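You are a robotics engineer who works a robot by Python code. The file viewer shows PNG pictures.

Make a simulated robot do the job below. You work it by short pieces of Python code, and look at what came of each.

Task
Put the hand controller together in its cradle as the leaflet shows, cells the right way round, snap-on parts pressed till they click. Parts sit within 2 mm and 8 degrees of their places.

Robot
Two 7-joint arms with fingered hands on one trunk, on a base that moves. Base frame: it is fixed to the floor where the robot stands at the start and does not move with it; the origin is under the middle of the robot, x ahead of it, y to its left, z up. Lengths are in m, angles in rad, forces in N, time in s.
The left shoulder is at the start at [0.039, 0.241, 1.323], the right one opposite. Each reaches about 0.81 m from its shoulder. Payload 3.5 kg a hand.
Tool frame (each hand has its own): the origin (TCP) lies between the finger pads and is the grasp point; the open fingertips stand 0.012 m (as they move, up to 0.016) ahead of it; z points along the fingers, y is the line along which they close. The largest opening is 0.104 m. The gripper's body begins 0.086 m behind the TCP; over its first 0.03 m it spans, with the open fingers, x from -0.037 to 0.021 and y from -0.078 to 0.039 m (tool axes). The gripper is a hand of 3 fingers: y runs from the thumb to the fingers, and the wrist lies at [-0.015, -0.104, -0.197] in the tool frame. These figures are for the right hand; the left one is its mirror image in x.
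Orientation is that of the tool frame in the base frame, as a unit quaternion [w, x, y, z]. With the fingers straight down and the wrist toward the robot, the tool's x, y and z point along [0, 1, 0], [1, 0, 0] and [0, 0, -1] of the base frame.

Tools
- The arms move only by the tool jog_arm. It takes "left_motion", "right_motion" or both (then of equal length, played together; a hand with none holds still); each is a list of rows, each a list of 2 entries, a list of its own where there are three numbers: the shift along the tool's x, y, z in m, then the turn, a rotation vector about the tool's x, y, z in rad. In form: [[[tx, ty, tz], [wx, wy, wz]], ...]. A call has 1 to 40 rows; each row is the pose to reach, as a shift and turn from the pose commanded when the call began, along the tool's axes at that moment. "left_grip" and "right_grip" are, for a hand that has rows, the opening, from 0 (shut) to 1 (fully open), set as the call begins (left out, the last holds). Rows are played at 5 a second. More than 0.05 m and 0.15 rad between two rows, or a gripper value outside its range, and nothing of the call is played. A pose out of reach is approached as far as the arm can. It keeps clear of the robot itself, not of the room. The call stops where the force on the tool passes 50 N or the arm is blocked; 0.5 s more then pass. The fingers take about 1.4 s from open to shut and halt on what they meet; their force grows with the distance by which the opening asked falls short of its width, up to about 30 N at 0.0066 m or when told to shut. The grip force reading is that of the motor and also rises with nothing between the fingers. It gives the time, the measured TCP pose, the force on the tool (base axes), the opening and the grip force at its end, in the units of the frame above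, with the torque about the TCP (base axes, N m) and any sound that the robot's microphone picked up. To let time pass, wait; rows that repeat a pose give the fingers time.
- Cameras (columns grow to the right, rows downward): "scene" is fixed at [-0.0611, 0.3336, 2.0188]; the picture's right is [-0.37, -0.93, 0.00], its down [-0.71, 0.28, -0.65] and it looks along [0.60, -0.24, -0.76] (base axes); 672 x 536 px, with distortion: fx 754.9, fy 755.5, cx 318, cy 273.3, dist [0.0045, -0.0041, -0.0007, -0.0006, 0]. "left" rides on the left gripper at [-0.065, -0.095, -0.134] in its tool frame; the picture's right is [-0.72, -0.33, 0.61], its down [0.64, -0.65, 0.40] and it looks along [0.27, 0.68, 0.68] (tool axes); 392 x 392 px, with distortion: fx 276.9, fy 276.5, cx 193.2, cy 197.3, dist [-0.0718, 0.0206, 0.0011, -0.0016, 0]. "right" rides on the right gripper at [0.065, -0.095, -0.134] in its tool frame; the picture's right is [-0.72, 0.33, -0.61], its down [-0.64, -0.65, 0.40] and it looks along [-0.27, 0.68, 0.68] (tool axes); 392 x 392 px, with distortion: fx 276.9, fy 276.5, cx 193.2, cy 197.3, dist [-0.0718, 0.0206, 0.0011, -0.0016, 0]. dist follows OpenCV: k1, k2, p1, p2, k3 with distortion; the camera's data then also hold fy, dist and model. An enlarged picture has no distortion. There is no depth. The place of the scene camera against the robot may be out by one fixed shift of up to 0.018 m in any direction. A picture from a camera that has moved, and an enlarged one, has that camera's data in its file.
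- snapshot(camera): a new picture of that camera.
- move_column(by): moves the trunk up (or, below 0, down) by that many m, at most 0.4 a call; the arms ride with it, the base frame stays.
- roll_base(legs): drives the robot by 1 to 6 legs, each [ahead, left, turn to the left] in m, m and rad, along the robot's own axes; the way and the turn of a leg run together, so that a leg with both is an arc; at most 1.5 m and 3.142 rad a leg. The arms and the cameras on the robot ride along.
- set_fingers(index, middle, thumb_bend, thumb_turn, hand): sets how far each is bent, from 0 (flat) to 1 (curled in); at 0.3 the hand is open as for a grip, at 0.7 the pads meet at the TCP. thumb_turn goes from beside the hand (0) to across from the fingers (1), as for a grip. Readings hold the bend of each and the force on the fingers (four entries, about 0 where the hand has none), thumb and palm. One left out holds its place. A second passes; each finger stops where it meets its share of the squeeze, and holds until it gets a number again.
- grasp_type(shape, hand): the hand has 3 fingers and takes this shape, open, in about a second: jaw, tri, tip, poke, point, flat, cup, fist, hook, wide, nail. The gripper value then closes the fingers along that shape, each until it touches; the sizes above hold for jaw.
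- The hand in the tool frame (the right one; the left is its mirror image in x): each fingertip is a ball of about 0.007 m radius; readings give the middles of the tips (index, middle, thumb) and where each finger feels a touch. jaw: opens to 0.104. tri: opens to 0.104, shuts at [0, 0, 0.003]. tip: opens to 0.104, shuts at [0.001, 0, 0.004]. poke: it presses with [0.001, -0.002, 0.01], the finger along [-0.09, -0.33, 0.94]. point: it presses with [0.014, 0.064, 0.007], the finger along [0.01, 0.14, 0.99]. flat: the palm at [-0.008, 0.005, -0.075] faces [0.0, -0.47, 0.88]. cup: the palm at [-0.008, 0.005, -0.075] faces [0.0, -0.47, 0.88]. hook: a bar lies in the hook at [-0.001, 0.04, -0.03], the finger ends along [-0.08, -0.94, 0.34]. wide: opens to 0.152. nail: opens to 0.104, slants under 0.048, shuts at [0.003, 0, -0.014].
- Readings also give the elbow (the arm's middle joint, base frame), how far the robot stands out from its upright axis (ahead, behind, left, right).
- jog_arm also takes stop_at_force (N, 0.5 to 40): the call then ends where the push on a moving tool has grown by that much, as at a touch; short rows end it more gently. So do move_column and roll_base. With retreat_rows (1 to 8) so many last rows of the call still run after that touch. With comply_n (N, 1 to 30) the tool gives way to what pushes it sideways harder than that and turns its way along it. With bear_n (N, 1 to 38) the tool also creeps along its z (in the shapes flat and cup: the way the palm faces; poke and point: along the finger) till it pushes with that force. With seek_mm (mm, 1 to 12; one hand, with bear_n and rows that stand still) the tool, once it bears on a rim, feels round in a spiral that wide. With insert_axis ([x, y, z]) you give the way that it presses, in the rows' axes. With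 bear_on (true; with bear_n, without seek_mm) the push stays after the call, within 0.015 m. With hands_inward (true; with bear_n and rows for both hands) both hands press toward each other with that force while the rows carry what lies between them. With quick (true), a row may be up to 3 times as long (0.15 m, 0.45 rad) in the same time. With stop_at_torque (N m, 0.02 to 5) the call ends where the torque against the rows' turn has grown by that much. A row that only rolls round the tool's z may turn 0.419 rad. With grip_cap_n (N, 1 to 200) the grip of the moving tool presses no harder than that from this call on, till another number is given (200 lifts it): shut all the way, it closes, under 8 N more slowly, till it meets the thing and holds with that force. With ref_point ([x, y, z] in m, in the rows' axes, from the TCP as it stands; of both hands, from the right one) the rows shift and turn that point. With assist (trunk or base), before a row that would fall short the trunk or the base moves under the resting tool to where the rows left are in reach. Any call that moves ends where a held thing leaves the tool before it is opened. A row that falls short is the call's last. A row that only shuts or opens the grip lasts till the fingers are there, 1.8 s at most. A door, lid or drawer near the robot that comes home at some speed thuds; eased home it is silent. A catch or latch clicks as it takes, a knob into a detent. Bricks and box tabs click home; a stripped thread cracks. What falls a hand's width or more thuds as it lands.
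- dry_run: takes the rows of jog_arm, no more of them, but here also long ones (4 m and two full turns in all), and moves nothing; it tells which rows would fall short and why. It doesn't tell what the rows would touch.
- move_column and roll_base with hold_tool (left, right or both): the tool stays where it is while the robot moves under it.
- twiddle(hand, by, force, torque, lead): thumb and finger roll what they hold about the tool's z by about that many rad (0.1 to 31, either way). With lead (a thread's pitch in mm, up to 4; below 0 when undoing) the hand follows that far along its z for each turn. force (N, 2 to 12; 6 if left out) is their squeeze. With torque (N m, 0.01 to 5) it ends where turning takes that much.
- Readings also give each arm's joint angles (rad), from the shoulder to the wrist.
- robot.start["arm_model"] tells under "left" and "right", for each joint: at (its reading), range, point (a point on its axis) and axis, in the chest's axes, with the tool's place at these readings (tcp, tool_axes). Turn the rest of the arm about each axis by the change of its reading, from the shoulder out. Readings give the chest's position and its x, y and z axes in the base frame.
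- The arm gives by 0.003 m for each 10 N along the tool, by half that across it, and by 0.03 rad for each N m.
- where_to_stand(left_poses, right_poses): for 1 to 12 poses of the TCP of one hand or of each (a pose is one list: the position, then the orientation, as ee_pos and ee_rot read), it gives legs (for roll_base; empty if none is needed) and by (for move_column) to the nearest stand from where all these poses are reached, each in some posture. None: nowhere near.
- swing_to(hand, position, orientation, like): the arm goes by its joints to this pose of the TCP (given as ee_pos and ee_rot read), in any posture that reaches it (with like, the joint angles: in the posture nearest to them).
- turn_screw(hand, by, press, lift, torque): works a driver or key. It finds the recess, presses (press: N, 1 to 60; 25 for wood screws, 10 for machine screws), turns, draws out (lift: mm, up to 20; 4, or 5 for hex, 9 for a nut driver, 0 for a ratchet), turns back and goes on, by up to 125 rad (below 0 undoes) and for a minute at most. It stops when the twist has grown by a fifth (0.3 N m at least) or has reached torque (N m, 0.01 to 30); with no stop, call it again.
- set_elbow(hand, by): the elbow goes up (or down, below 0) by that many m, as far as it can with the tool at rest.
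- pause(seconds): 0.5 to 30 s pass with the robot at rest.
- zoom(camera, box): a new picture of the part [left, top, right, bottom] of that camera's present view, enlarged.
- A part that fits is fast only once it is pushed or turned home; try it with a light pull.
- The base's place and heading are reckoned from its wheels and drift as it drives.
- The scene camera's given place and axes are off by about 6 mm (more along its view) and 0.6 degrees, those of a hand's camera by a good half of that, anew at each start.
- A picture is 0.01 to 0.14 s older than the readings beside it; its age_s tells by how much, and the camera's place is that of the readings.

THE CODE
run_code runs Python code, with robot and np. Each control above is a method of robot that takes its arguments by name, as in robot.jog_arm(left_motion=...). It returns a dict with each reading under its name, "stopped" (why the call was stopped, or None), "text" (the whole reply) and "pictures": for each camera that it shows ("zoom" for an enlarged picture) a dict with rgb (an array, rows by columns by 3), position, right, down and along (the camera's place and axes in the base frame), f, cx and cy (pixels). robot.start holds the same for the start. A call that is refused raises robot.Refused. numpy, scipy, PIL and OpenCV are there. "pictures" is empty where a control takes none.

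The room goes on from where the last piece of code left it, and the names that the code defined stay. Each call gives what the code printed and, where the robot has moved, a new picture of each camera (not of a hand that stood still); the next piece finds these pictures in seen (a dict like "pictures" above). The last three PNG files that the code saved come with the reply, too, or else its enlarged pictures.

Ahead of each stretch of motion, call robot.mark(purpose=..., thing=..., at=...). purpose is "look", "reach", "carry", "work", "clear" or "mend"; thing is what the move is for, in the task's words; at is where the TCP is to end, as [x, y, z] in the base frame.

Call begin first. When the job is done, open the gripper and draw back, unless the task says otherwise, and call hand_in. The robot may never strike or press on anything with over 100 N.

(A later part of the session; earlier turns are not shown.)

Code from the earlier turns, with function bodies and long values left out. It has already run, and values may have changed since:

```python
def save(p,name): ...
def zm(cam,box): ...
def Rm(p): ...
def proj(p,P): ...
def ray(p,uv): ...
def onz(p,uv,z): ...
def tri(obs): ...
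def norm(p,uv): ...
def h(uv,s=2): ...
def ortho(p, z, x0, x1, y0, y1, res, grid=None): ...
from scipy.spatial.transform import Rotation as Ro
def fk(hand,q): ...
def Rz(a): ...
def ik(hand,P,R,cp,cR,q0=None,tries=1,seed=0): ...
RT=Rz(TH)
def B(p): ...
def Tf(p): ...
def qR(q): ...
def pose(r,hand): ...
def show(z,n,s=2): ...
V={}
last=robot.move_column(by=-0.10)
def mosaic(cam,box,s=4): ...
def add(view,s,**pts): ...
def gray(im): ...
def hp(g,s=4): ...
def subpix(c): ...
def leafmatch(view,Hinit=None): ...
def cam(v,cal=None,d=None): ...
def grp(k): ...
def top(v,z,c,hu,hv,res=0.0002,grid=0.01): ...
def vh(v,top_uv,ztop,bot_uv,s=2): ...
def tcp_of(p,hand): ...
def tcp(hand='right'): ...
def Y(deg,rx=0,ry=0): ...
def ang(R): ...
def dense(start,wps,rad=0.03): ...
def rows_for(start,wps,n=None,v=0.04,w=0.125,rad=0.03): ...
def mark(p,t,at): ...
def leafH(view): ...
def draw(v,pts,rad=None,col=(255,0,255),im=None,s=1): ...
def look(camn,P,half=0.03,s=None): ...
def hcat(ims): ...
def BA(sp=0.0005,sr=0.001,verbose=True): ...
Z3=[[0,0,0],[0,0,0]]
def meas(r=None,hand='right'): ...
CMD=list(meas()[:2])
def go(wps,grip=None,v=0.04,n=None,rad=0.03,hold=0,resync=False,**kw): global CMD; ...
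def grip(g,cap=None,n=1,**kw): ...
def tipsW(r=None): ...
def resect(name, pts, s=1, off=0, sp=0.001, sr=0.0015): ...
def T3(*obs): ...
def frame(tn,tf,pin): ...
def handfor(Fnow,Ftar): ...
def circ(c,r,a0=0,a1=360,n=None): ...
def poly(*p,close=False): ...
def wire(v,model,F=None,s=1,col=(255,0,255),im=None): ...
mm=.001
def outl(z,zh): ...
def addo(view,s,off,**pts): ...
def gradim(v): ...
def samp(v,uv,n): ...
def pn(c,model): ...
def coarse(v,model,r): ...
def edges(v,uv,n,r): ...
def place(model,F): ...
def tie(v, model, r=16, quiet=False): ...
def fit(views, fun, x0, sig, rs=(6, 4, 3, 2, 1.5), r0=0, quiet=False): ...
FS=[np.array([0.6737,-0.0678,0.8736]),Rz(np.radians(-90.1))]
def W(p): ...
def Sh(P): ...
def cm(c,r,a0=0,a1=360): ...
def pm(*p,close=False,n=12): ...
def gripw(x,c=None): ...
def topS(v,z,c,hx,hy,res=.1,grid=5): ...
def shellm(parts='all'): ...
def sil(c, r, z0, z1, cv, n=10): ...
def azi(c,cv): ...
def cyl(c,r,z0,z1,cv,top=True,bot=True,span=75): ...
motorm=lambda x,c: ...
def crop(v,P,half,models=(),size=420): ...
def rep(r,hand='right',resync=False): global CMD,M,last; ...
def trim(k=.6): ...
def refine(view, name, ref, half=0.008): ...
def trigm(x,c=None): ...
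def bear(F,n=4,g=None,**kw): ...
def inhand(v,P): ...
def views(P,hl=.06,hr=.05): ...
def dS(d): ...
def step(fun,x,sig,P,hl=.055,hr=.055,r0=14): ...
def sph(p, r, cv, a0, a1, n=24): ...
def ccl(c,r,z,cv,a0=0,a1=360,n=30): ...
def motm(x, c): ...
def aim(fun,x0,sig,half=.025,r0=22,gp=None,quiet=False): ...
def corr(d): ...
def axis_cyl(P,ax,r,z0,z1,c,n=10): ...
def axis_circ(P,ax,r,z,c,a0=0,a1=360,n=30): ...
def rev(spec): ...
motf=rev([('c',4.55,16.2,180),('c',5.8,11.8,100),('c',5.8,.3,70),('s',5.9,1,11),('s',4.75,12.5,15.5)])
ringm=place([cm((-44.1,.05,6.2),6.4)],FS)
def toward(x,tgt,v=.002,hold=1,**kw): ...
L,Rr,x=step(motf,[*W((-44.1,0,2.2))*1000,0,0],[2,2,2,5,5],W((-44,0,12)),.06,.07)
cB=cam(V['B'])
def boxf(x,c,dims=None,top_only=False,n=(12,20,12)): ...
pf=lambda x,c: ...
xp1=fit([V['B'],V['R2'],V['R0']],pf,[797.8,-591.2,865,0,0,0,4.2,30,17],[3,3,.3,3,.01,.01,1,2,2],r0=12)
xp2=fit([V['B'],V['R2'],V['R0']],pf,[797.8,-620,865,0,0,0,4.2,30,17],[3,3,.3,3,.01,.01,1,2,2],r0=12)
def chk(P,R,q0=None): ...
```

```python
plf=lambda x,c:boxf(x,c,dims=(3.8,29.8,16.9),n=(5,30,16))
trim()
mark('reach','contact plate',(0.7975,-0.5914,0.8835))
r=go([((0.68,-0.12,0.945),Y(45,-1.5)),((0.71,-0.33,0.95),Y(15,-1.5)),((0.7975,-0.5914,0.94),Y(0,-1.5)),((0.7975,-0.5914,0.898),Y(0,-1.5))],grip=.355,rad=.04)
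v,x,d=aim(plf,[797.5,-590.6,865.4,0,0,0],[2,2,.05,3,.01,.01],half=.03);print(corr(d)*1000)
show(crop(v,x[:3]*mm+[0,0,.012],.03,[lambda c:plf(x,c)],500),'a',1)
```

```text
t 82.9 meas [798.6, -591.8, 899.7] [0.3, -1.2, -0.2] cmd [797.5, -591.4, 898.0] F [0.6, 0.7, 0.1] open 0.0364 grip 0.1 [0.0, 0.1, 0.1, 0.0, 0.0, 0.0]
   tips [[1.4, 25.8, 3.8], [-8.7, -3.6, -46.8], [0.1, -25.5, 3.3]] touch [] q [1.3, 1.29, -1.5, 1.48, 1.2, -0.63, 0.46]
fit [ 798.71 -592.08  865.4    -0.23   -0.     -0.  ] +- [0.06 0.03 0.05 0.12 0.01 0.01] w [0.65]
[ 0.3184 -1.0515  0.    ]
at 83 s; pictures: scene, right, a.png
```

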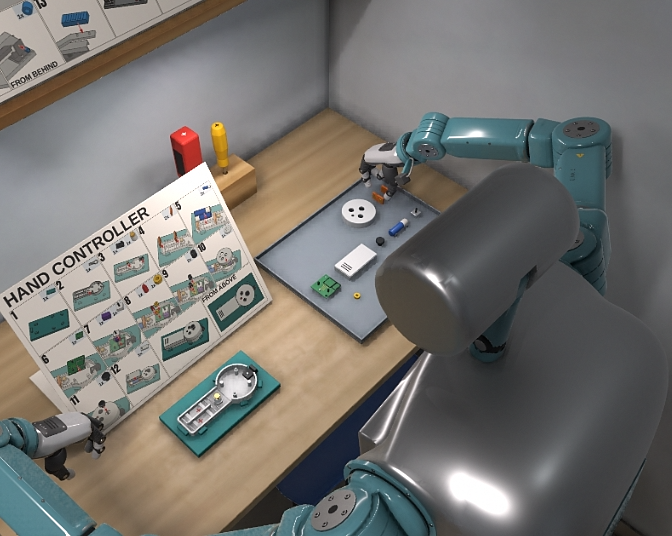

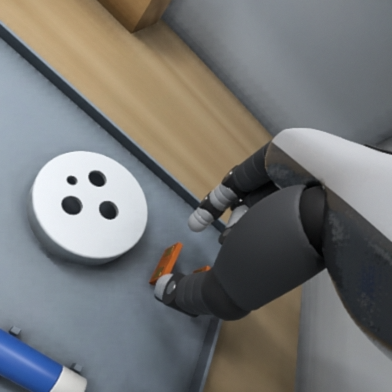

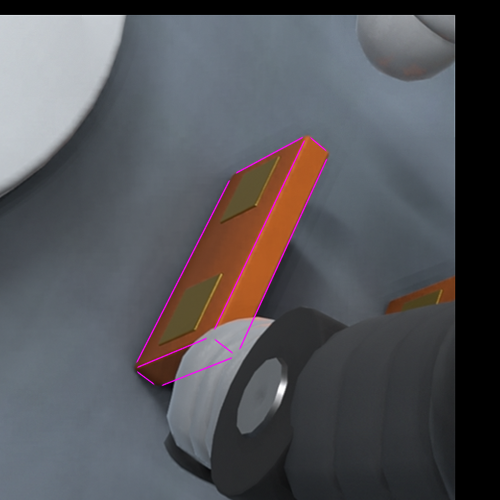

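```python
V['R16']=mosaic('right',[0,130,230,392],4)
V['S16']=look('scene',(0.7975,-0.5914,0.89),0.04)
tw=tipsW()
vS=V['S16']
fi=lambda x,c:[sph(x[:3]*mm,6.7*mm,c,20,200)]
show(hcat([V['R16']['rgb'][:700,:800],crop(vS,(.7975,-.59,.888),.05,[lambda c:plf(xp1,c),lambda c:[sph(tw[0],.0067,c,0,360),sph(tw[2],.008,c,0,360)]],700)]),'a',1)
print(meas()[2]*1000)
```

```text
[[ 798.1857 -592.0166  899.1569]
 [ 798.4669 -591.5843  900.3   ]
 [ 799.1072 -591.879   899.5279]]
at 83 s; pictures: a.png
```

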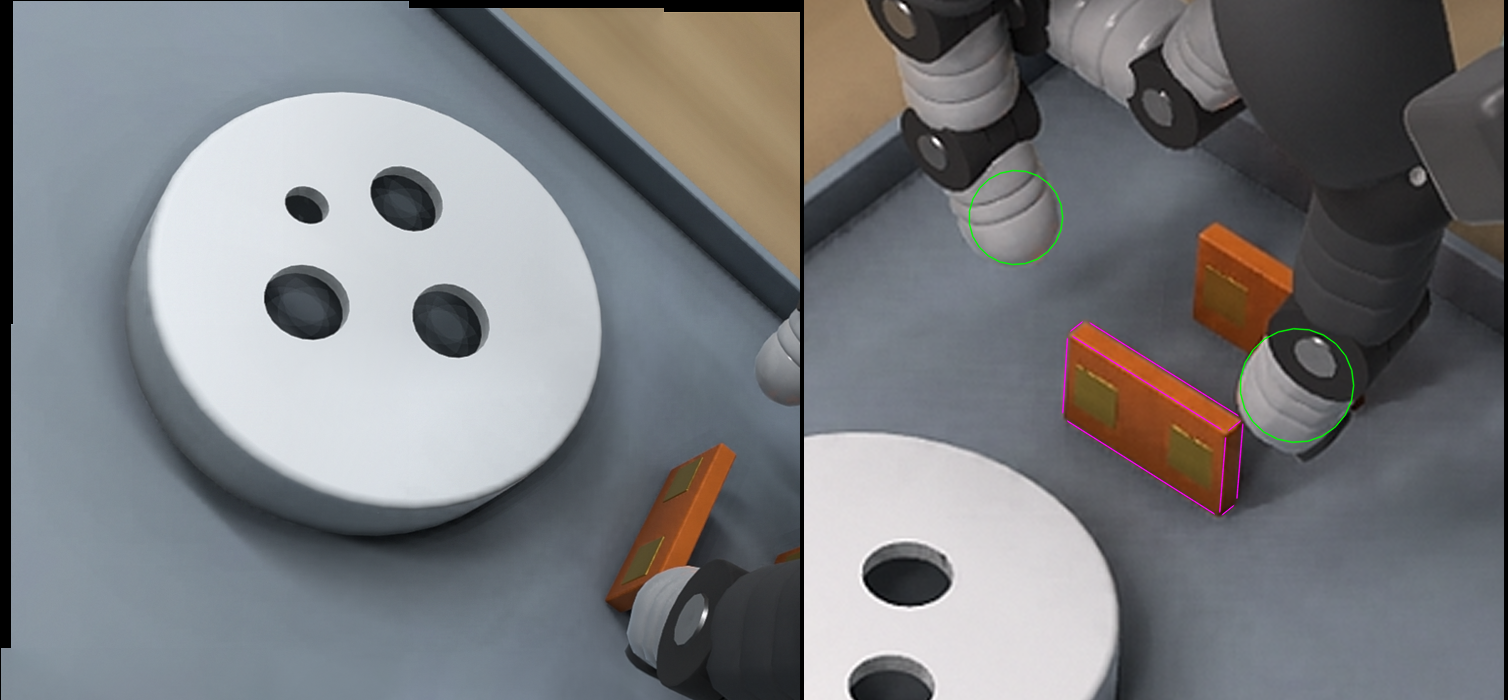

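```python
def facef(x,c,g=None):
    # x: top middle u,v,z, yaw, roll, pitch
    g=g if g is not None else FG
    R=Rz(np.radians(x[3]-90))@Ro.from_rotvec(np.radians([x[4],x[5],0])).as_matrix();P=np.array(x[:3])*mm
    a=azi(P,c)+90-x[3]
    o=[cm((g[0],0,0),g[1]),cm((g[2],g[3],0),g[4]),cm((g[2],-g[3],0),g[4]),cm((g[5],0,0),g[6]),cm((0,0,-.4),g[7],a+95,a+180),cm((0,0,-.4),g[7],a+180,a+265)]
    return place(o,(P,R))
for n,uv in dict(big=(259,405),far=(135,422),near=(246,495),small=(152,488)).items(): print(n,onz(cam(V['B']),h(uv),.884)*1000)
xf=fit([V['B'],V['R2'],V['R0']],lambda x,c:facef(x,c,x[6:]),[796.3,-527.5,884,0,0,0,8,6.3,-10,13,6,-19.5,3.3,35.8],[2,2,1,2,.01,.01]+[1]*8,r0=10)
x2=fit([V['R16']],lambda x,c:facef(x,c,x[6:]),xf,[3,3,3,2,.01,.01,.01,1,.01,.01,1,.01,1,.01],r0=16)
x3=fit([V['R16']],lambda x,c:facef(x,c,x[6:]),xf,[3,3,.01,2,.01,.01]+[1]*8,r0=16)
show(hcat([crop(V[k],xf[:3]*mm,.045,[lambda c:facef(xx,c,xx[6:])],500) for k,xx in [('B',xf),('R16',x2)]]),'a',1)
```

```text
big [ 796.131  -535.5648  884.    ]
far [ 809.2168 -517.6507  884.    ]
near [ 783.233  -517.5185  884.    ]
small [ 796.2942 -507.6637  884.    ]
fit [ 796.31 -526.62  883.85   -0.03    0.      0.      8.97    6.23   -9.06
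   12.93    5.92  -19.03    3.23   35.29] +- [0.23 0.34 0.31 0.31 0.01 0.01 0.27 0.1  0.26 0.1  0.08 0.28 0.1  0.19] w [0.82, 0.31, 0.82]
fit [ 797.71 -529.62  882.25   -0.29    0.      0.      8.97    6.39   -9.06
   12.93    5.98  -19.03    3.2    35.29] +- [0.17 0.03 0.25 0.13 0.01 0.01 0.01 0.05 0.01 0.01 0.03 0.01 0.04 0.01] w [0.84]
fit [ 796.65 -529.45  883.85   -0.32    0.      0.      8.94    6.32   -8.8
   12.83    5.91  -18.64    3.16   35.02] +- [0.04 0.1  0.01 0.13 0.01 0.01 0.11 0.04 0.1  0.04 0.03 0.11 0.04 0.08] w [0.91]
at 83 s; pictures: a.png
```

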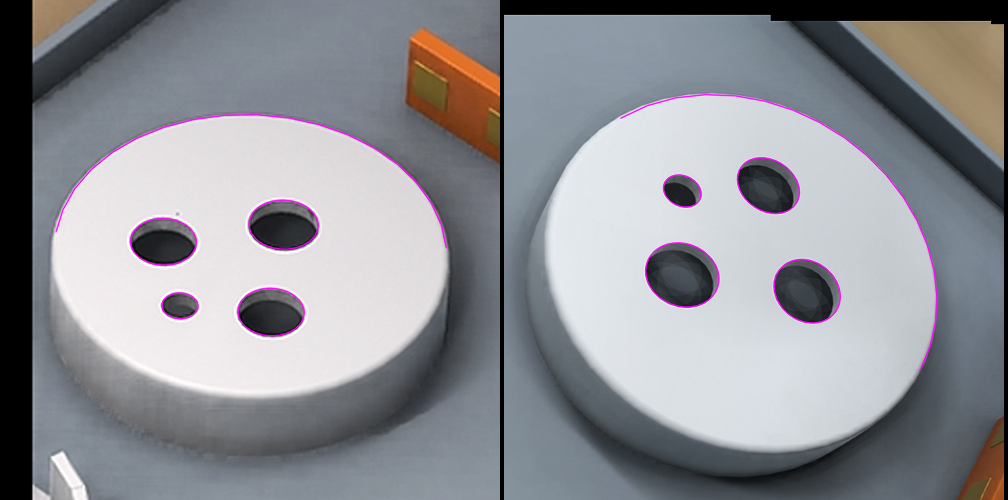

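```python
tg=CMD[0]+[.001,-.0016,-.0173]
r=go([(tg+[0,0,.008],CMD[1]),(tg,CMD[1])],v=.008,rad=.004,hold=1)
v,x,d=aim(plf,[799.3,-592.5,864.3,0,0,0],[2,2,.05,3,.01,.01],half=.03);print(corr(d)*1000)
v2=look('right',(.797,-.53,.883),.04,4);x2=fit([v2],lambda x,c:facef(x,c,x[6:]),[797.7,-529.6,882,0,0,0,9,6.35,-9,13,5.95,-19,3.2,35.5],[3,3,3,2,.01,.01,.01,1,.01,.01,1,.01,1,1],r0=16);print(tcp_of(v2,'right')[0])
show(crop(v,x[:3]*mm+[0,0,.012],.03,[lambda c:plf(x,c)],500),'a',1)
```

```text
t 84.1 meas [799.2, -592.5, 881.9] [0.3, -1.3, -0.2] cmd [798.5, -593.0, 880.7] F [-0.3, -0.3, -0.1] open 0.0364 grip 0.0 [0.0, 0.0, 0.1, 0.0, 0.0, 0.0]
   tips [[1.4, 25.8, 3.8], [-8.7, -3.6, -46.8], [0.1, -25.5, 3.3]] touch [] q [1.26, 1.27, -1.51, 1.44, 1.19, -0.59, 0.46]
fit [ 799.37 -592.74  864.3    -0.24   -0.     -0.  ] +- [0.07 0.03 0.05 0.11 0.01 0.01] w [0.62]
[ 0.3919 -1.0794  0.    ]
fit [ 798.33 -529.18  881.56   -0.34   -0.      0.      9.      6.41   -9.
   13.      6.01  -19.      3.22   35.5 ] +- [0.2  0.03 0.28 0.12 0.01 0.01 0.01 0.04 0.01 0.01 0.03 0.01 0.04 0.11] w [0.9]
[ 0.799  -0.592   0.8817]
at 84 s; pictures: scene, right, a.png
```

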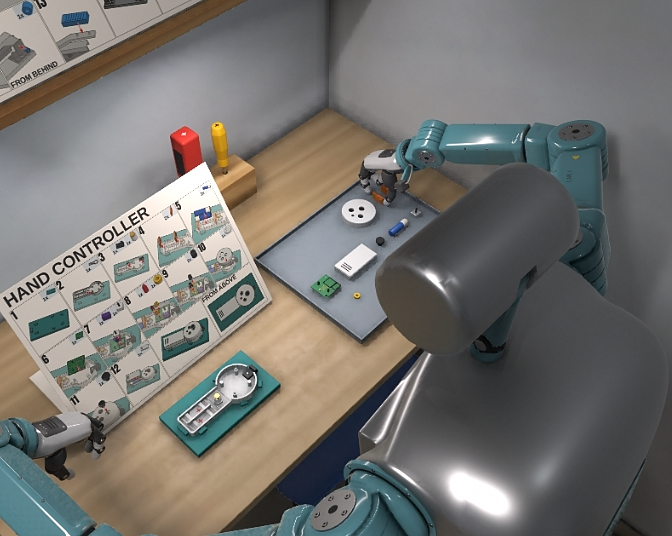

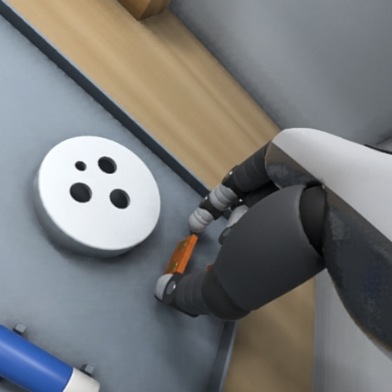

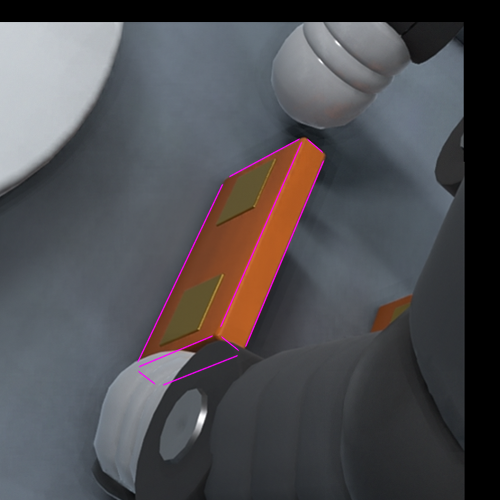

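```python
r=go([(CMD[0]+[.0004,-.0011,0],CMD[1])],grip=0,n=2,hold=3,grip_cap_n=4)
v,x,d=aim(plf,[799.5,-592.7,864.0,0,0,0],[2,2,.05,3,1,1],half=.03);print(d*1000)
hP=inhand(v,x[:3]*mm);print(hP*1000)
mark('carry','contact plate',W((-57.4,0,20)))
r=go([(CMD[0]+[0,0,.025],CMD[1])],v=.01)
v2=look('right',M[0],.03,6)
show(hcat([crop(v,x[:3]*mm+[0,0,.012],.028,[lambda c:plf(x,c)],450),crop(v2,x[:3]*mm+[0,0,.037],.028,[],450)]),'a',1)
```

```text
t 85.7 meas [799.3, -594.1, 883.5] [0.2, -1.2, -0.2] cmd [798.9, -594.1, 880.7] F [0.1, -0.1, 0.4] open 0.0267 grip 3.8 [3.5, 0.0, 0.0, 0.0, 3.5, 0.0]
   tips [[0.6, 22.0, 4.1], [-9.5, -2.9, -54.2], [0.0, -18.9, 2.7]] touch [[1.0, 17.1, 3.9], None, [-0.3, -12.8, 2.5]] q [1.26, 1.27, -1.51, 1.44, 1.19, -0.59, 0.46]
fit [ 800.5  -594.89  864.      1.22   -0.07    0.64] +- [0.41 0.05 0.05 0.48 0.87 0.19] w [0.35]
[  1.205   -0.7654 -19.4779]
[-0.6879  0.8105 19.5012]
t 87.0 meas [799.7, -593.4, 907.8] [0.2, -1.3, -0.2] cmd [798.9, -594.1, 905.7] F [0.6, -0.7, 0.4] open 0.0267 grip 4.3 [3.5, 0.0, 0.0, 0.0, 3.5, 0.1]
   tips [[0.6, 22.0, 4.1], [-9.5, -2.9, -54.2], [0.0, -18.9, 2.7]] touch [[0.9, 17.0, 3.5], None, [0.4, -12.6, 3.7]] q [1.3, 1.3, -1.48, 1.48, 1.21, -0.65, 0.44]
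at 87 s; pictures: scene, right, a.png
```

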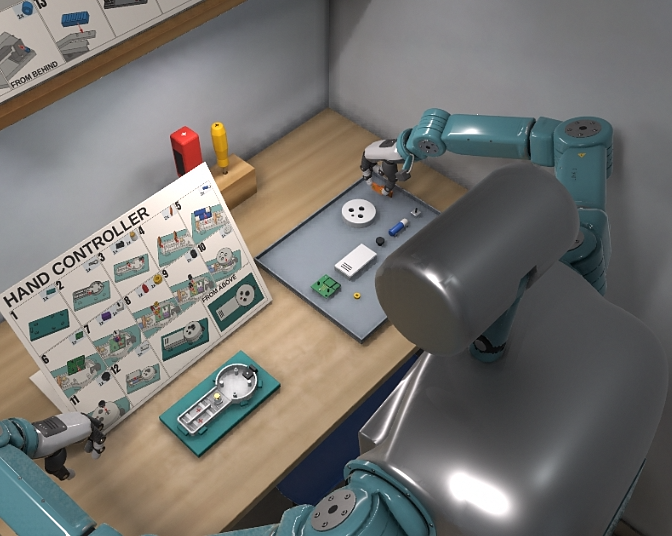

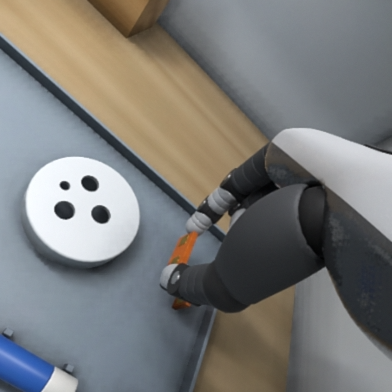

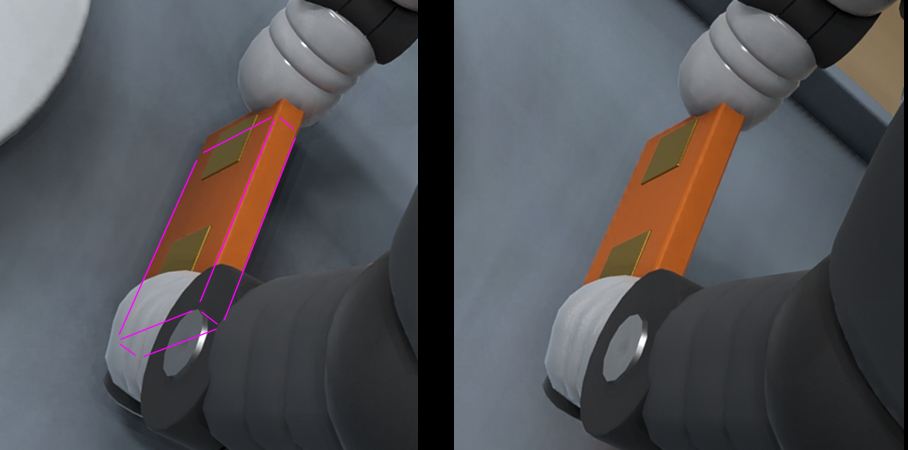

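```python
hP=np.array([0,.0024,.0185]);trim(.5)
Rt=Y(-1.2,-1.3);Pt=W((-57.4,0,14.5))-Rt@hP
r=go([((0.72,-0.36,0.94),Rt),((0.68,-0.15,0.94),Rt),(Pt+[0,0,.028],Rt),(Pt,Rt)],rad=.04)
P0=M[0]+M[1]@hP
L,Rr,x=step(plf,[*P0*1000,0,0,0],[2,2,2,3,3,3],W((-57,0,15)),.06,.07,r0=20)
slot=lambda a,b:place(pm((a,-18,5.3),(a,18,5.3))+pm((b,-18,5.3),(b,18,5.3)),FS)
show(hcat([crop(v,W((-57,0,18)),.032,[lambda c:plf(x,c),slot(-60.2,-54.6),shellm()],550) for v in (L,Rr)]),'a',1)
```

```text
t 91.0 meas [671.0, -10.2, 906.1] [-0.9, -1.4, -0.4] cmd [671.0, -10.3, 906.5] F [0.2, -0.2, 0.8] open 0.0267 grip 4.2 [3.4, 0.0, 0.0, 0.0, 3.5, 0.1]
   tips [[0.6, 22.0, 4.1], [-9.5, -2.9, -54.2], [0.0, -18.9, 2.7]] touch [[1.3, 16.9, 4.5], None, [0.4, -12.9, 2.5]] q [1.29, -0.09, -1.57, 1.52, 0.51, -1.67, 1.67]
tie left [ 1. -2.] q 0.70 d [0.4 0.6 0.3 0.  0.6 0.2] rms 0.38
tie right [3. 3.] q 0.63 d [ 0.1  0.6  0.1  0.7  0.1 -1. ] rms 0.48
fit [672.56  -8.61 889.57   0.31   0.11  -0.33] +- [0.06 0.06 0.06 0.26 0.35 0.22] w [0.5, 0.4]
  in shell [-59.19  -1.24  15.97]
at 91 s; pictures: scene, right, a.png
```

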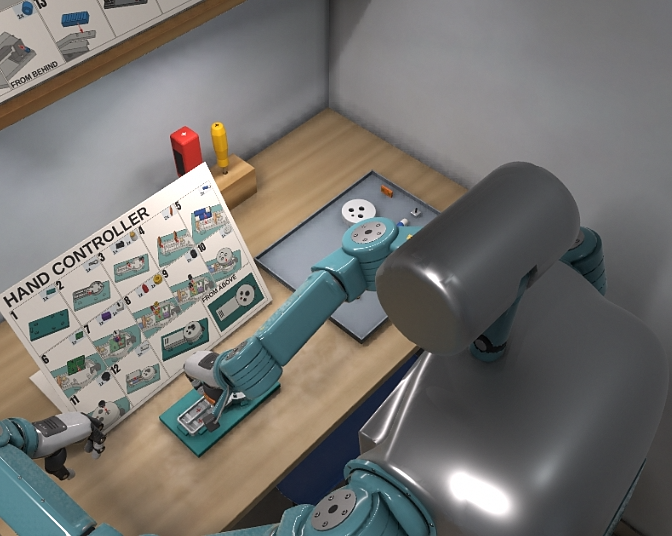

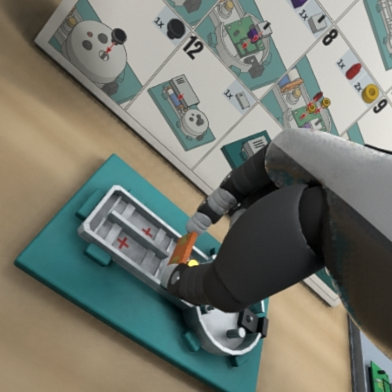

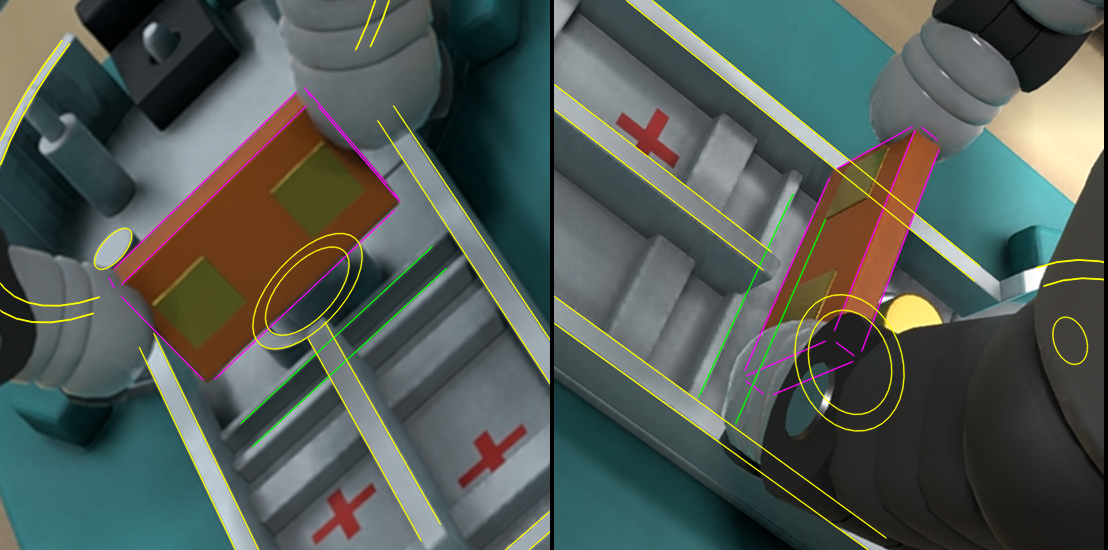

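```python
CMD[1]=CMD[1].copy()
d=W((-57.4,0,6.5))-x[:3]*mm;Rn=Rz(np.radians(-.4))@CMD[1]
r=go([(CMD[0]+[d[0],d[1],-.002],Rn),(CMD[0]+d,Rn)],v=.003,rad=.001,hold=1)
x[:3]=W((-57.4,0,6.5))*1000
L,Rr,x=step(plf,x,[2,2,2,3,3,3],W((-57,0,12)),.06,.07)
show(hcat([crop(v,W((-57,0,13)),.028,[lambda c:plf(x,c),slot(-60.2,-54.6)],450) for v in (L,Rr)]),'a',1)
```

```text
t 92.8 meas [672.5, -12.4, 895.5] [-1.3, -1.5, -0.3] cmd [672.2, -12.1, 897.1] F [-0.7, 0.4, -0.2] open 0.0267 grip 4.1 [3.3, 0.0, 0.0, 0.0, 3.3, 0.1]
   tips [[0.6, 22.0, 4.1], [-9.0, -3.4, -55.0], [0.3, -18.4, 2.8]] touch [[1.3, 17.0, 2.9], None, [1.5, -13.0, 2.6]] q [1.27, -0.08, -1.58, 1.51, 0.49, -1.66, 1.68]
tie left [ 1. -2.] q 0.62 d [0.5 0.4 0.2 0.2 1.  0. ] rms 0.44
tie right [-2.  5.] q 0.55 d [ 1.  -0.3 -0.2  1.2 -0.2 -1.6] rms 0.50
fit [674.19 -10.25 878.98  -1.17   1.86   0.21] +- [0.08 0.09 0.07 0.31 0.42 0.3 ] w [0.42, 0.33]
  in shell [-57.55   0.39   5.38]
at 93 s; pictures: scene, right, a.png
```

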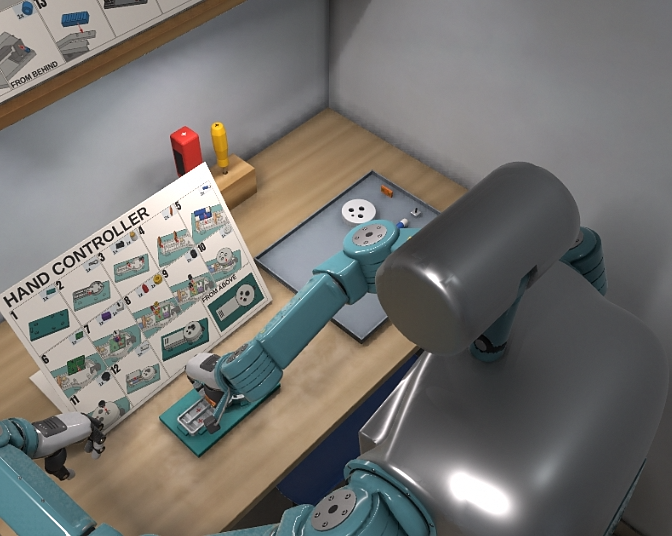

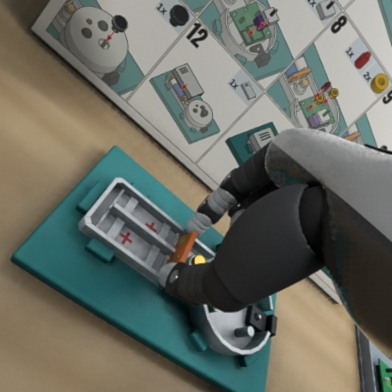

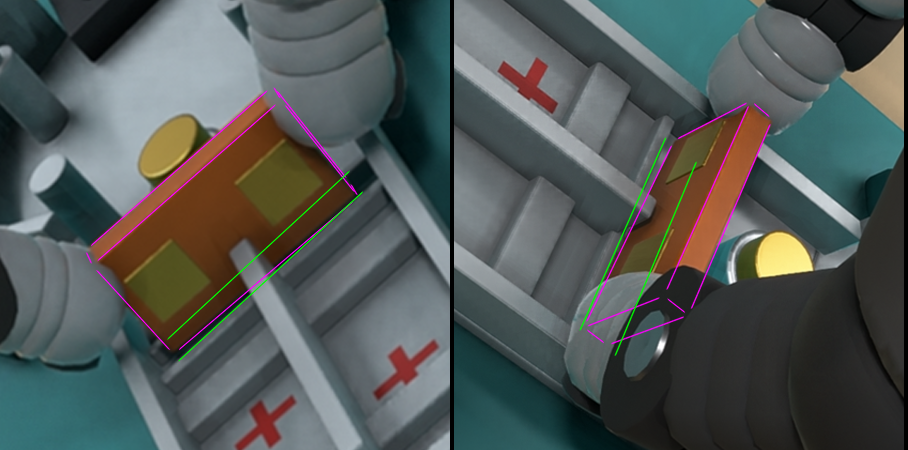

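```python
r=bear(3,6)
mark('clear','contact plate',CMD[0]+[0,0,.03])
r=go([(CMD[0]+[0,0,.0005],CMD[1])],grip=0.355,n=2,hold=1)
r=go([(CMD[0]+[0,0,.03],CMD[1])],v=.012)
L,Rr,x=step(plf,[*W((-57.4,0,2.3))*1000,0,0,0],[2,2,2,3,3,8],W((-57,0,12)),.06,.07)
show(hcat([crop(v,W((-57,0,12)),.028,[lambda c:plf(x,c)],450) for v in (L,Rr)]),'a',1)
```

```text
t 94.2 meas [672.7, -11.9, 893.8] [-1.3, -1.5, -0.3] cmd [672.7, -11.9, 893.8] F [-0.2, 0.4, 2.0] open 0.0267 grip 3.7 [3.6, 0.1, 0.1, 0.1, 6.8, 0.1]
   tips [[0.6, 22.0, 4.1], [-9.0, -3.4, -55.0], [1.0, -18.8, 2.7]] touch [[1.7, 17.5, 3.8], None, [-0.3, -16.0, 6.7]] q [1.27, -0.08, -1.59, 1.5, 0.49, -1.65, 1.68]
t 96.0 meas [671.9, -12.6, 892.0] [-1.4, -1.5, -0.3] cmd [672.7, -11.9, 894.3] F [-0.2, 0.4, -0.2] open 0.0353 grip 0.1 [0.2, 0.1, 0.0, 0.0, 0.0, 0.0]
   tips [[-0.2, 24.5, 4.2], [-9.2, -3.9, -51.0], [0.2, -25.8, 2.8]] touch [] q [1.26, -0.08, -1.59, 1.5, 0.49, -1.65, 1.68]
t 97.4 meas [672.7, -11.8, 922.7] [-1.4, -1.5, -0.4] cmd [672.7, -11.9, 924.3] F [-0.2, -0.2, 0.3] open 0.0355 grip 0.0 [0.0, 0.1, 0.0, 0.1, 0.0, 0.0]
   tips [[-0.2, 24.5, 4.2], [-8.9, -4.1, -47.5], [0.2, -25.8, 2.8]] touch [] q [1.3, -0.08, -1.54, 1.54, 0.52, -1.71, 1.66]
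tie left [ 0. -1.] q 0.74 d [0.4 0.7 0.5 0.4 1.  0. ] rms 0.38
tie right [ 0. -9.] q 0.68 d [-0.5 -1.  -0.9  0.5  0.8 -1.4] rms 0.44
fit [674.33 -10.5  876.89  -1.03  -0.07   1.09] +- [0.07 0.06 0.06 0.19 0.27 0.23] w [0.63, 0.51]
  in shell [-57.3    0.53   3.29]
at 97 s; pictures: scene, right, a.png
```

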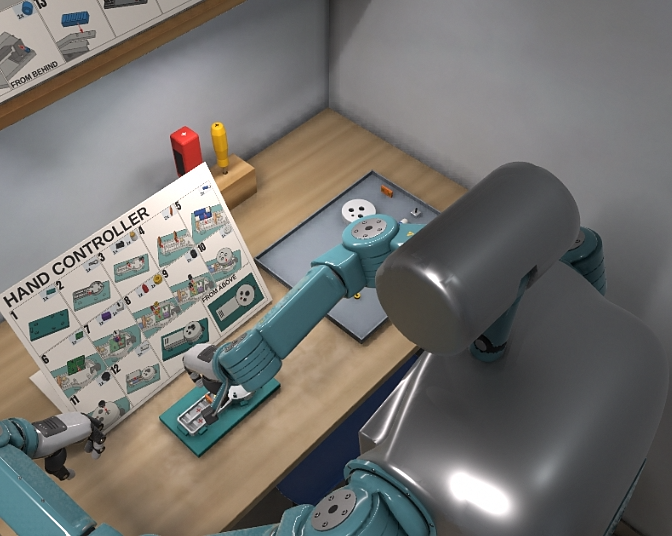

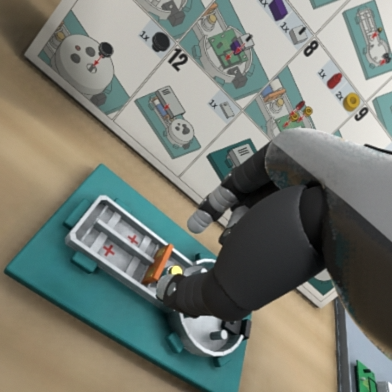

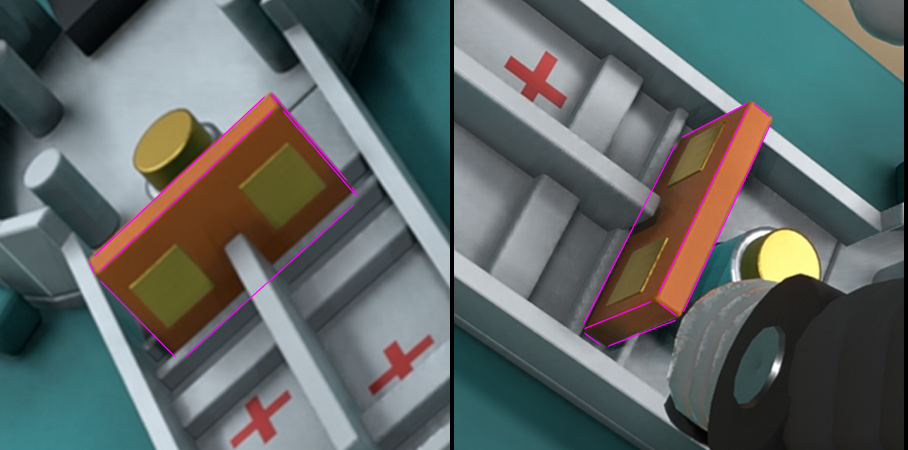

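```python
XP1=x.copy()
trim(.5)
mark('reach','contact plate',(0.799,-0.6222,0.883))
r=go([((0.68,-0.12,0.945),Y(0,-1.4)),((0.71,-0.33,0.95),Y(0,-1.4)),((0.7975,-0.6218,0.94),Y(0,-1.4)),((0.7975,-0.6218,0.898),Y(0,-1.4))],grip=.355,rad=.04)
v,x,d=aim(plf,[799,-621,865.3,0,0,0],[2,2,.05,3,.01,.01],half=.03);print(corr(d)*1000)
show(crop(v,x[:3]*mm+[0,0,.012],.03,[lambda c:plf(x,c)],400),'a',1)
```

```text
t 101.5 meas [793.5, -622.6, 897.0] [-0.1, -1.4, 0.1] cmd [797.5, -621.8, 898.0] F [0.3, -0.9, 0.2] open 0.0355 grip 0.1 [0.1, 0.1, 0.0, 0.0, 0.0, 0.0]
   tips [[-0.2, 24.5, 4.2], [-8.9, -4.1, -47.5], [0.2, -25.8, 2.8]] touch [] q [1.25, 1.32, -1.47, 1.4, 1.32, -0.59, 0.3]
fit [ 798.81 -620.81  865.3    -0.13    0.     -0.  ] +- [0.06 0.03 0.05 0.1  0.01 0.01] w [0.8]
[5.5452 1.0069 0.    ]
at 102 s; pictures: scene, right, a.png
```

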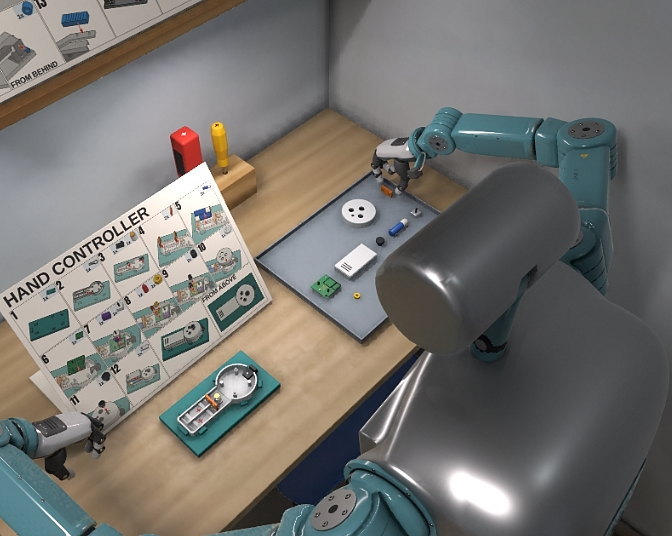

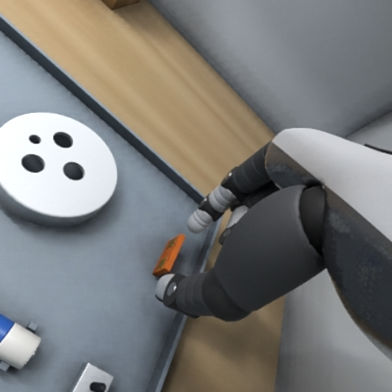

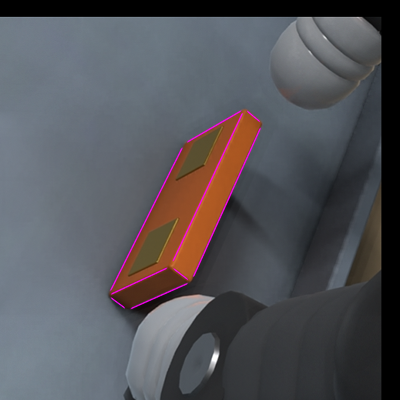

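```python
CMD[0]=M[0].copy();c_=corr(d)
tg=CMD[0]+c_+[-.0005,0,0];tg[2]=.8832
r=go([(tg+[0,0,.011],CMD[1]),(tg,CMD[1])],v=.007,rad=.002,hold=1)
v,x,d=aim(plf,x,[2,2,.05,3,.01,.01],half=.03);print(corr(d)*1000)
show(crop(v,x[:3]*mm+[0,0,.012],.03,[lambda c:plf(x,c)],400),'a',1)
```

```text
t 102.8 meas [799.7, -621.9, 882.3] [-0.3, -1.3, 0.2] cmd [798.5, -621.6, 883.2] F [-0.2, -0.7, -0.7] open 0.0355 grip 0.0 [0.1, 0.0, 0.0, 0.1, 0.1, 0.0]
   tips [[-0.2, 24.5, 4.2], [-8.9, -4.1, -47.5], [0.2, -25.8, 2.8]] touch [] q [1.23, 1.28, -1.47, 1.35, 1.33, -0.56, 0.3]
fit [ 798.65 -621.3   865.29   -0.31   -0.     -0.  ] +- [0.07 0.03 0.05 0.11 0.01 0.01] w [0.63]
[-0.8529 -0.2265  0.    ]
at 103 s; pictures: scene, right, a.png
```

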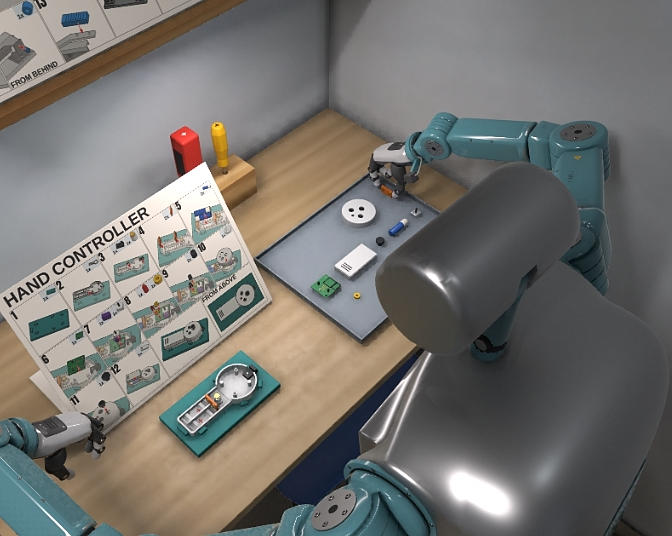

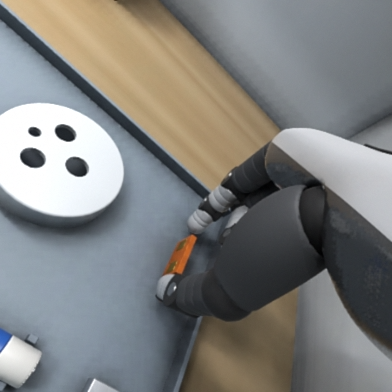

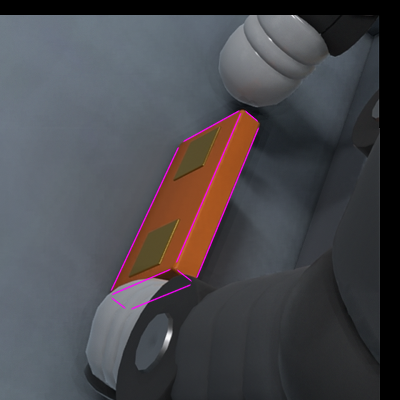

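```python
def bear(F,n=4,g=None,**kw):
    if g is not None: kw['right_grip']=float(g)
    r=rep(robot.jog_arm(right_motion=[Z3]*n,bear_n=F,**kw));CMD[0]=M[0]+[0,0,-.0003*min(F,10)];return r
def trim(k=.6): CMD[0]=CMD[0]+k*(M[0]-CMD[0])
CMD[1]=Y(-.28,-1.25,.2)
r=go([(CMD[0]+[-.001,-.0002,.001],CMD[1])],grip=0,n=2,hold=3,grip_cap_n=4)
ty=np.mean([t[1] for t in last['right_touch'] if t is not None])
v,x,d=aim(plf,[M[0][0]*1000+ty*1000,-621.3,865.3,0,0,0],[2,2,.05,3,1,1],half=.03);hP=inhand(v,x[:3]*mm);print(hP*1000)
mark('carry','contact plate',W((-113.4,0,20)))
trim()
Rt=Y(-.3-x[3],-1.3);Pt=W((-113.4,0,15.5))-Rt@hP
r=go([(CMD[0]+[0,0,.045],CMD[1]),((0.72,-0.36,0.945),Rt),((0.68,-0.15,0.945),Rt),(Pt+[0,0,.032],Rt),(Pt,Rt)],rad=.03)
P0=M[0]+M[1]@hP
L,Rr,x=step(plf,[*P0*1000,0,0,0],[2,2,2,3,3,3],W((-95,0,15)),.06,.07,r0=20)
show(hcat([crop(v,W((-113,0,18)),.032,[lambda c:plf(x,c),slot(-116.1,-110.7),shellm()],500) for v in (L,Rr)]),'a',1)
```

```text
t 104.4 meas [798.6, -621.2, 884.3] [-0.2, -1.4, 0.1] cmd [797.5, -621.8, 884.2] F [-0.1, 0.1, -0.0] open 0.023 grip 4.1 [5.1, 0.0, 0.0, 0.0, 5.1, 0.0]
   tips [[-0.4, 17.8, 4.0], [-7.8, -3.8, -54.8], [0.5, -22.0, 3.8]] touch [[-0.3, 13.5, 4.3], None, [-0.2, -16.4, 2.6]] q [1.23, 1.28, -1.47, 1.36, 1.32, -0.56, 0.3]
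fit [ 798.73 -621.26  865.3    -0.59   -0.12    0.4 ] +- [0.12 0.05 0.05 0.26 0.57 0.17] w [0.47]
[-0.1215 -0.338  18.9921]
t 109.0 meas [673.9, 45.4, 904.1] [0.2, -1.4, -0.0] cmd [673.8, 45.7, 908.1] F [0.2, -0.8, -0.4] open 0.023 grip 3.7 [4.9, 0.1, 0.0, 0.1, 4.9, 0.1]
   tips [[-0.4, 17.8, 4.0], [-7.8, -3.8, -54.8], [-0.7, -22.4, 3.4]] touch [[0.8, 13.8, 3.9], None, [0.6, -16.4, 3.1]] q [1.28, -0.27, -1.56, 1.25, 0.49, -1.59, 1.6]
tie left [1. 0.] q 0.45 d [ 0.3  0.5  0.3 -0.  -0.2  0. ] rms 0.54
tie right [-8.  1.] q 0.44 d [-0.  -0.4  1.1 -0.7 -0.8 -0.1] rms 0.46
fit [672.52  46.23 887.83   0.69   1.81  -0.66] +- [0.06 0.05 0.07 0.25 0.34 0.21] w [0.53, 0.39]
  in shell [-114.02   -1.38   14.23]
at 109 s; pictures: scene, right, a.png
```

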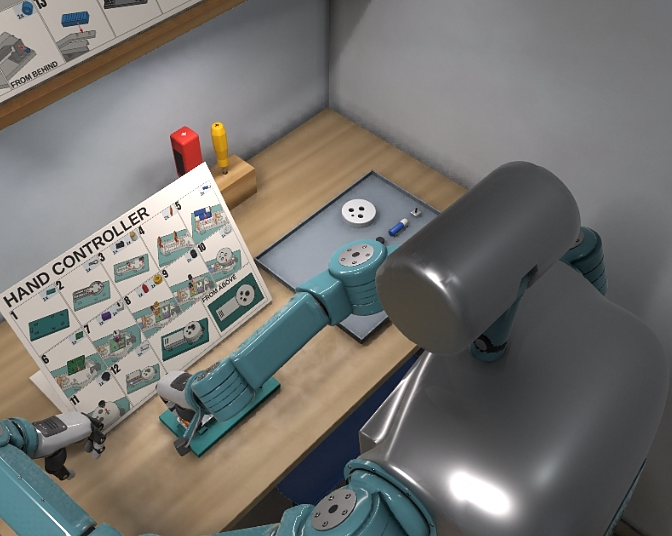

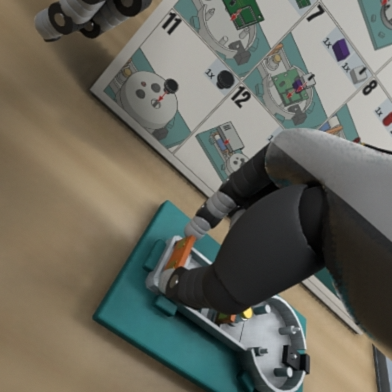

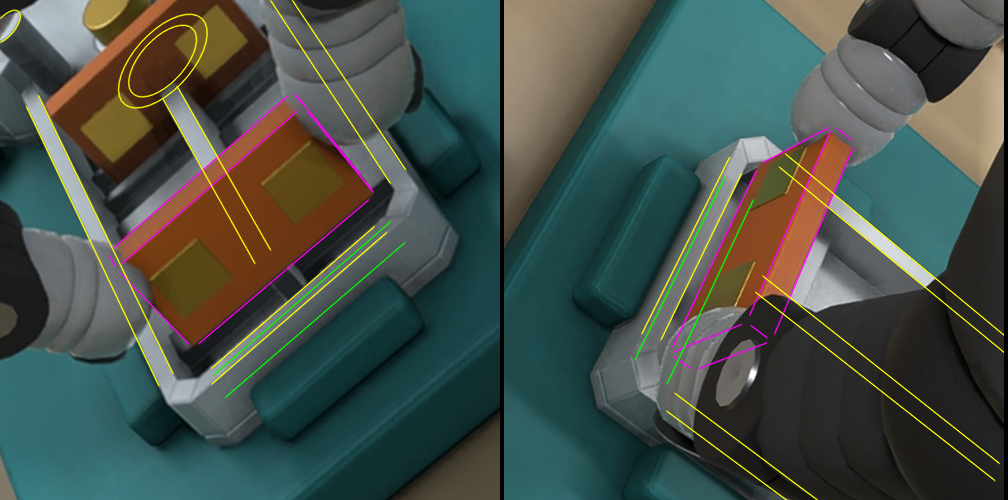

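```python
CMD[1]=CMD[1]@Ro.from_rotvec([0,np.radians(-.3),0]).as_matrix();CMD[0]=M[0].copy()
def repose(x,tgt,fix=(1,1,1)):
    # hand pose that takes the part (x: u,v,z,yaw,roll,pitch) square to tgt
    Rp=Rz(np.radians(x[3]*fix[0]-90))@Ro.from_rotvec(np.radians([x[4]*fix[1],x[5]*fix[2],0])).as_matrix()
    return handfor((np.array(x[:3])*mm,Rp),(W(tgt),FS[1]))
H1=repose(x,(-113.3,0,12.8),(1,.6,.6));H2=(H1[0]-[0,0,.006],H1[1])
r=go([H1,H2],v=.002,rad=.001,hold=1)
x=np.r_[W((-113.3,0,6.5))*1000,0,0,0]
L,Rr,x=step(plf,x,[2,2,2,3,3,3],W((-95,0,12)),.06,.07)
show(hcat([crop(v,W((-113,0,13)),.028,[lambda c:plf(x,c),slot(-116.1,-110.7)],450) for v in (L,Rr)]),'a',1)
```

```text
t 110.8 meas [675.3, 44.8, 898.5] [-0.3, -0.3, 0.3] cmd [675.5, 44.6, 896.7] F [0.1, -0.6, -0.3] open 0.023 grip 3.8 [4.8, 0.0, 0.0, 0.0, 5.0, 0.0]
   tips [[-0.4, 17.8, 4.0], [-7.8, -3.8, -54.8], [-0.7, -22.4, 3.4]] touch [[0.0, 14.7, 4.3], None, [0.3, -15.6, 3.2]] q [1.26, -0.27, -1.55, 1.23, 0.5, -1.57, 1.6]
tie left [2. 0.] q 0.38 d [ 0.4 -0.1  0.1  0.   0.1 -0.2] rms 0.51
tie right [-1. -3.] q 0.45 d [ 0.1 -1.  -0.7  0.5 -0.6 -0.4] rms 0.50
fit [673.91  45.24 881.11   0.18   0.86  -1.75] +- [0.08 0.06 0.07 0.29 0.38 0.2 ] w [0.47, 0.33]
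  in shell [-113.04    0.01    7.51]
at 111 s; pictures: scene, right, a.png
```

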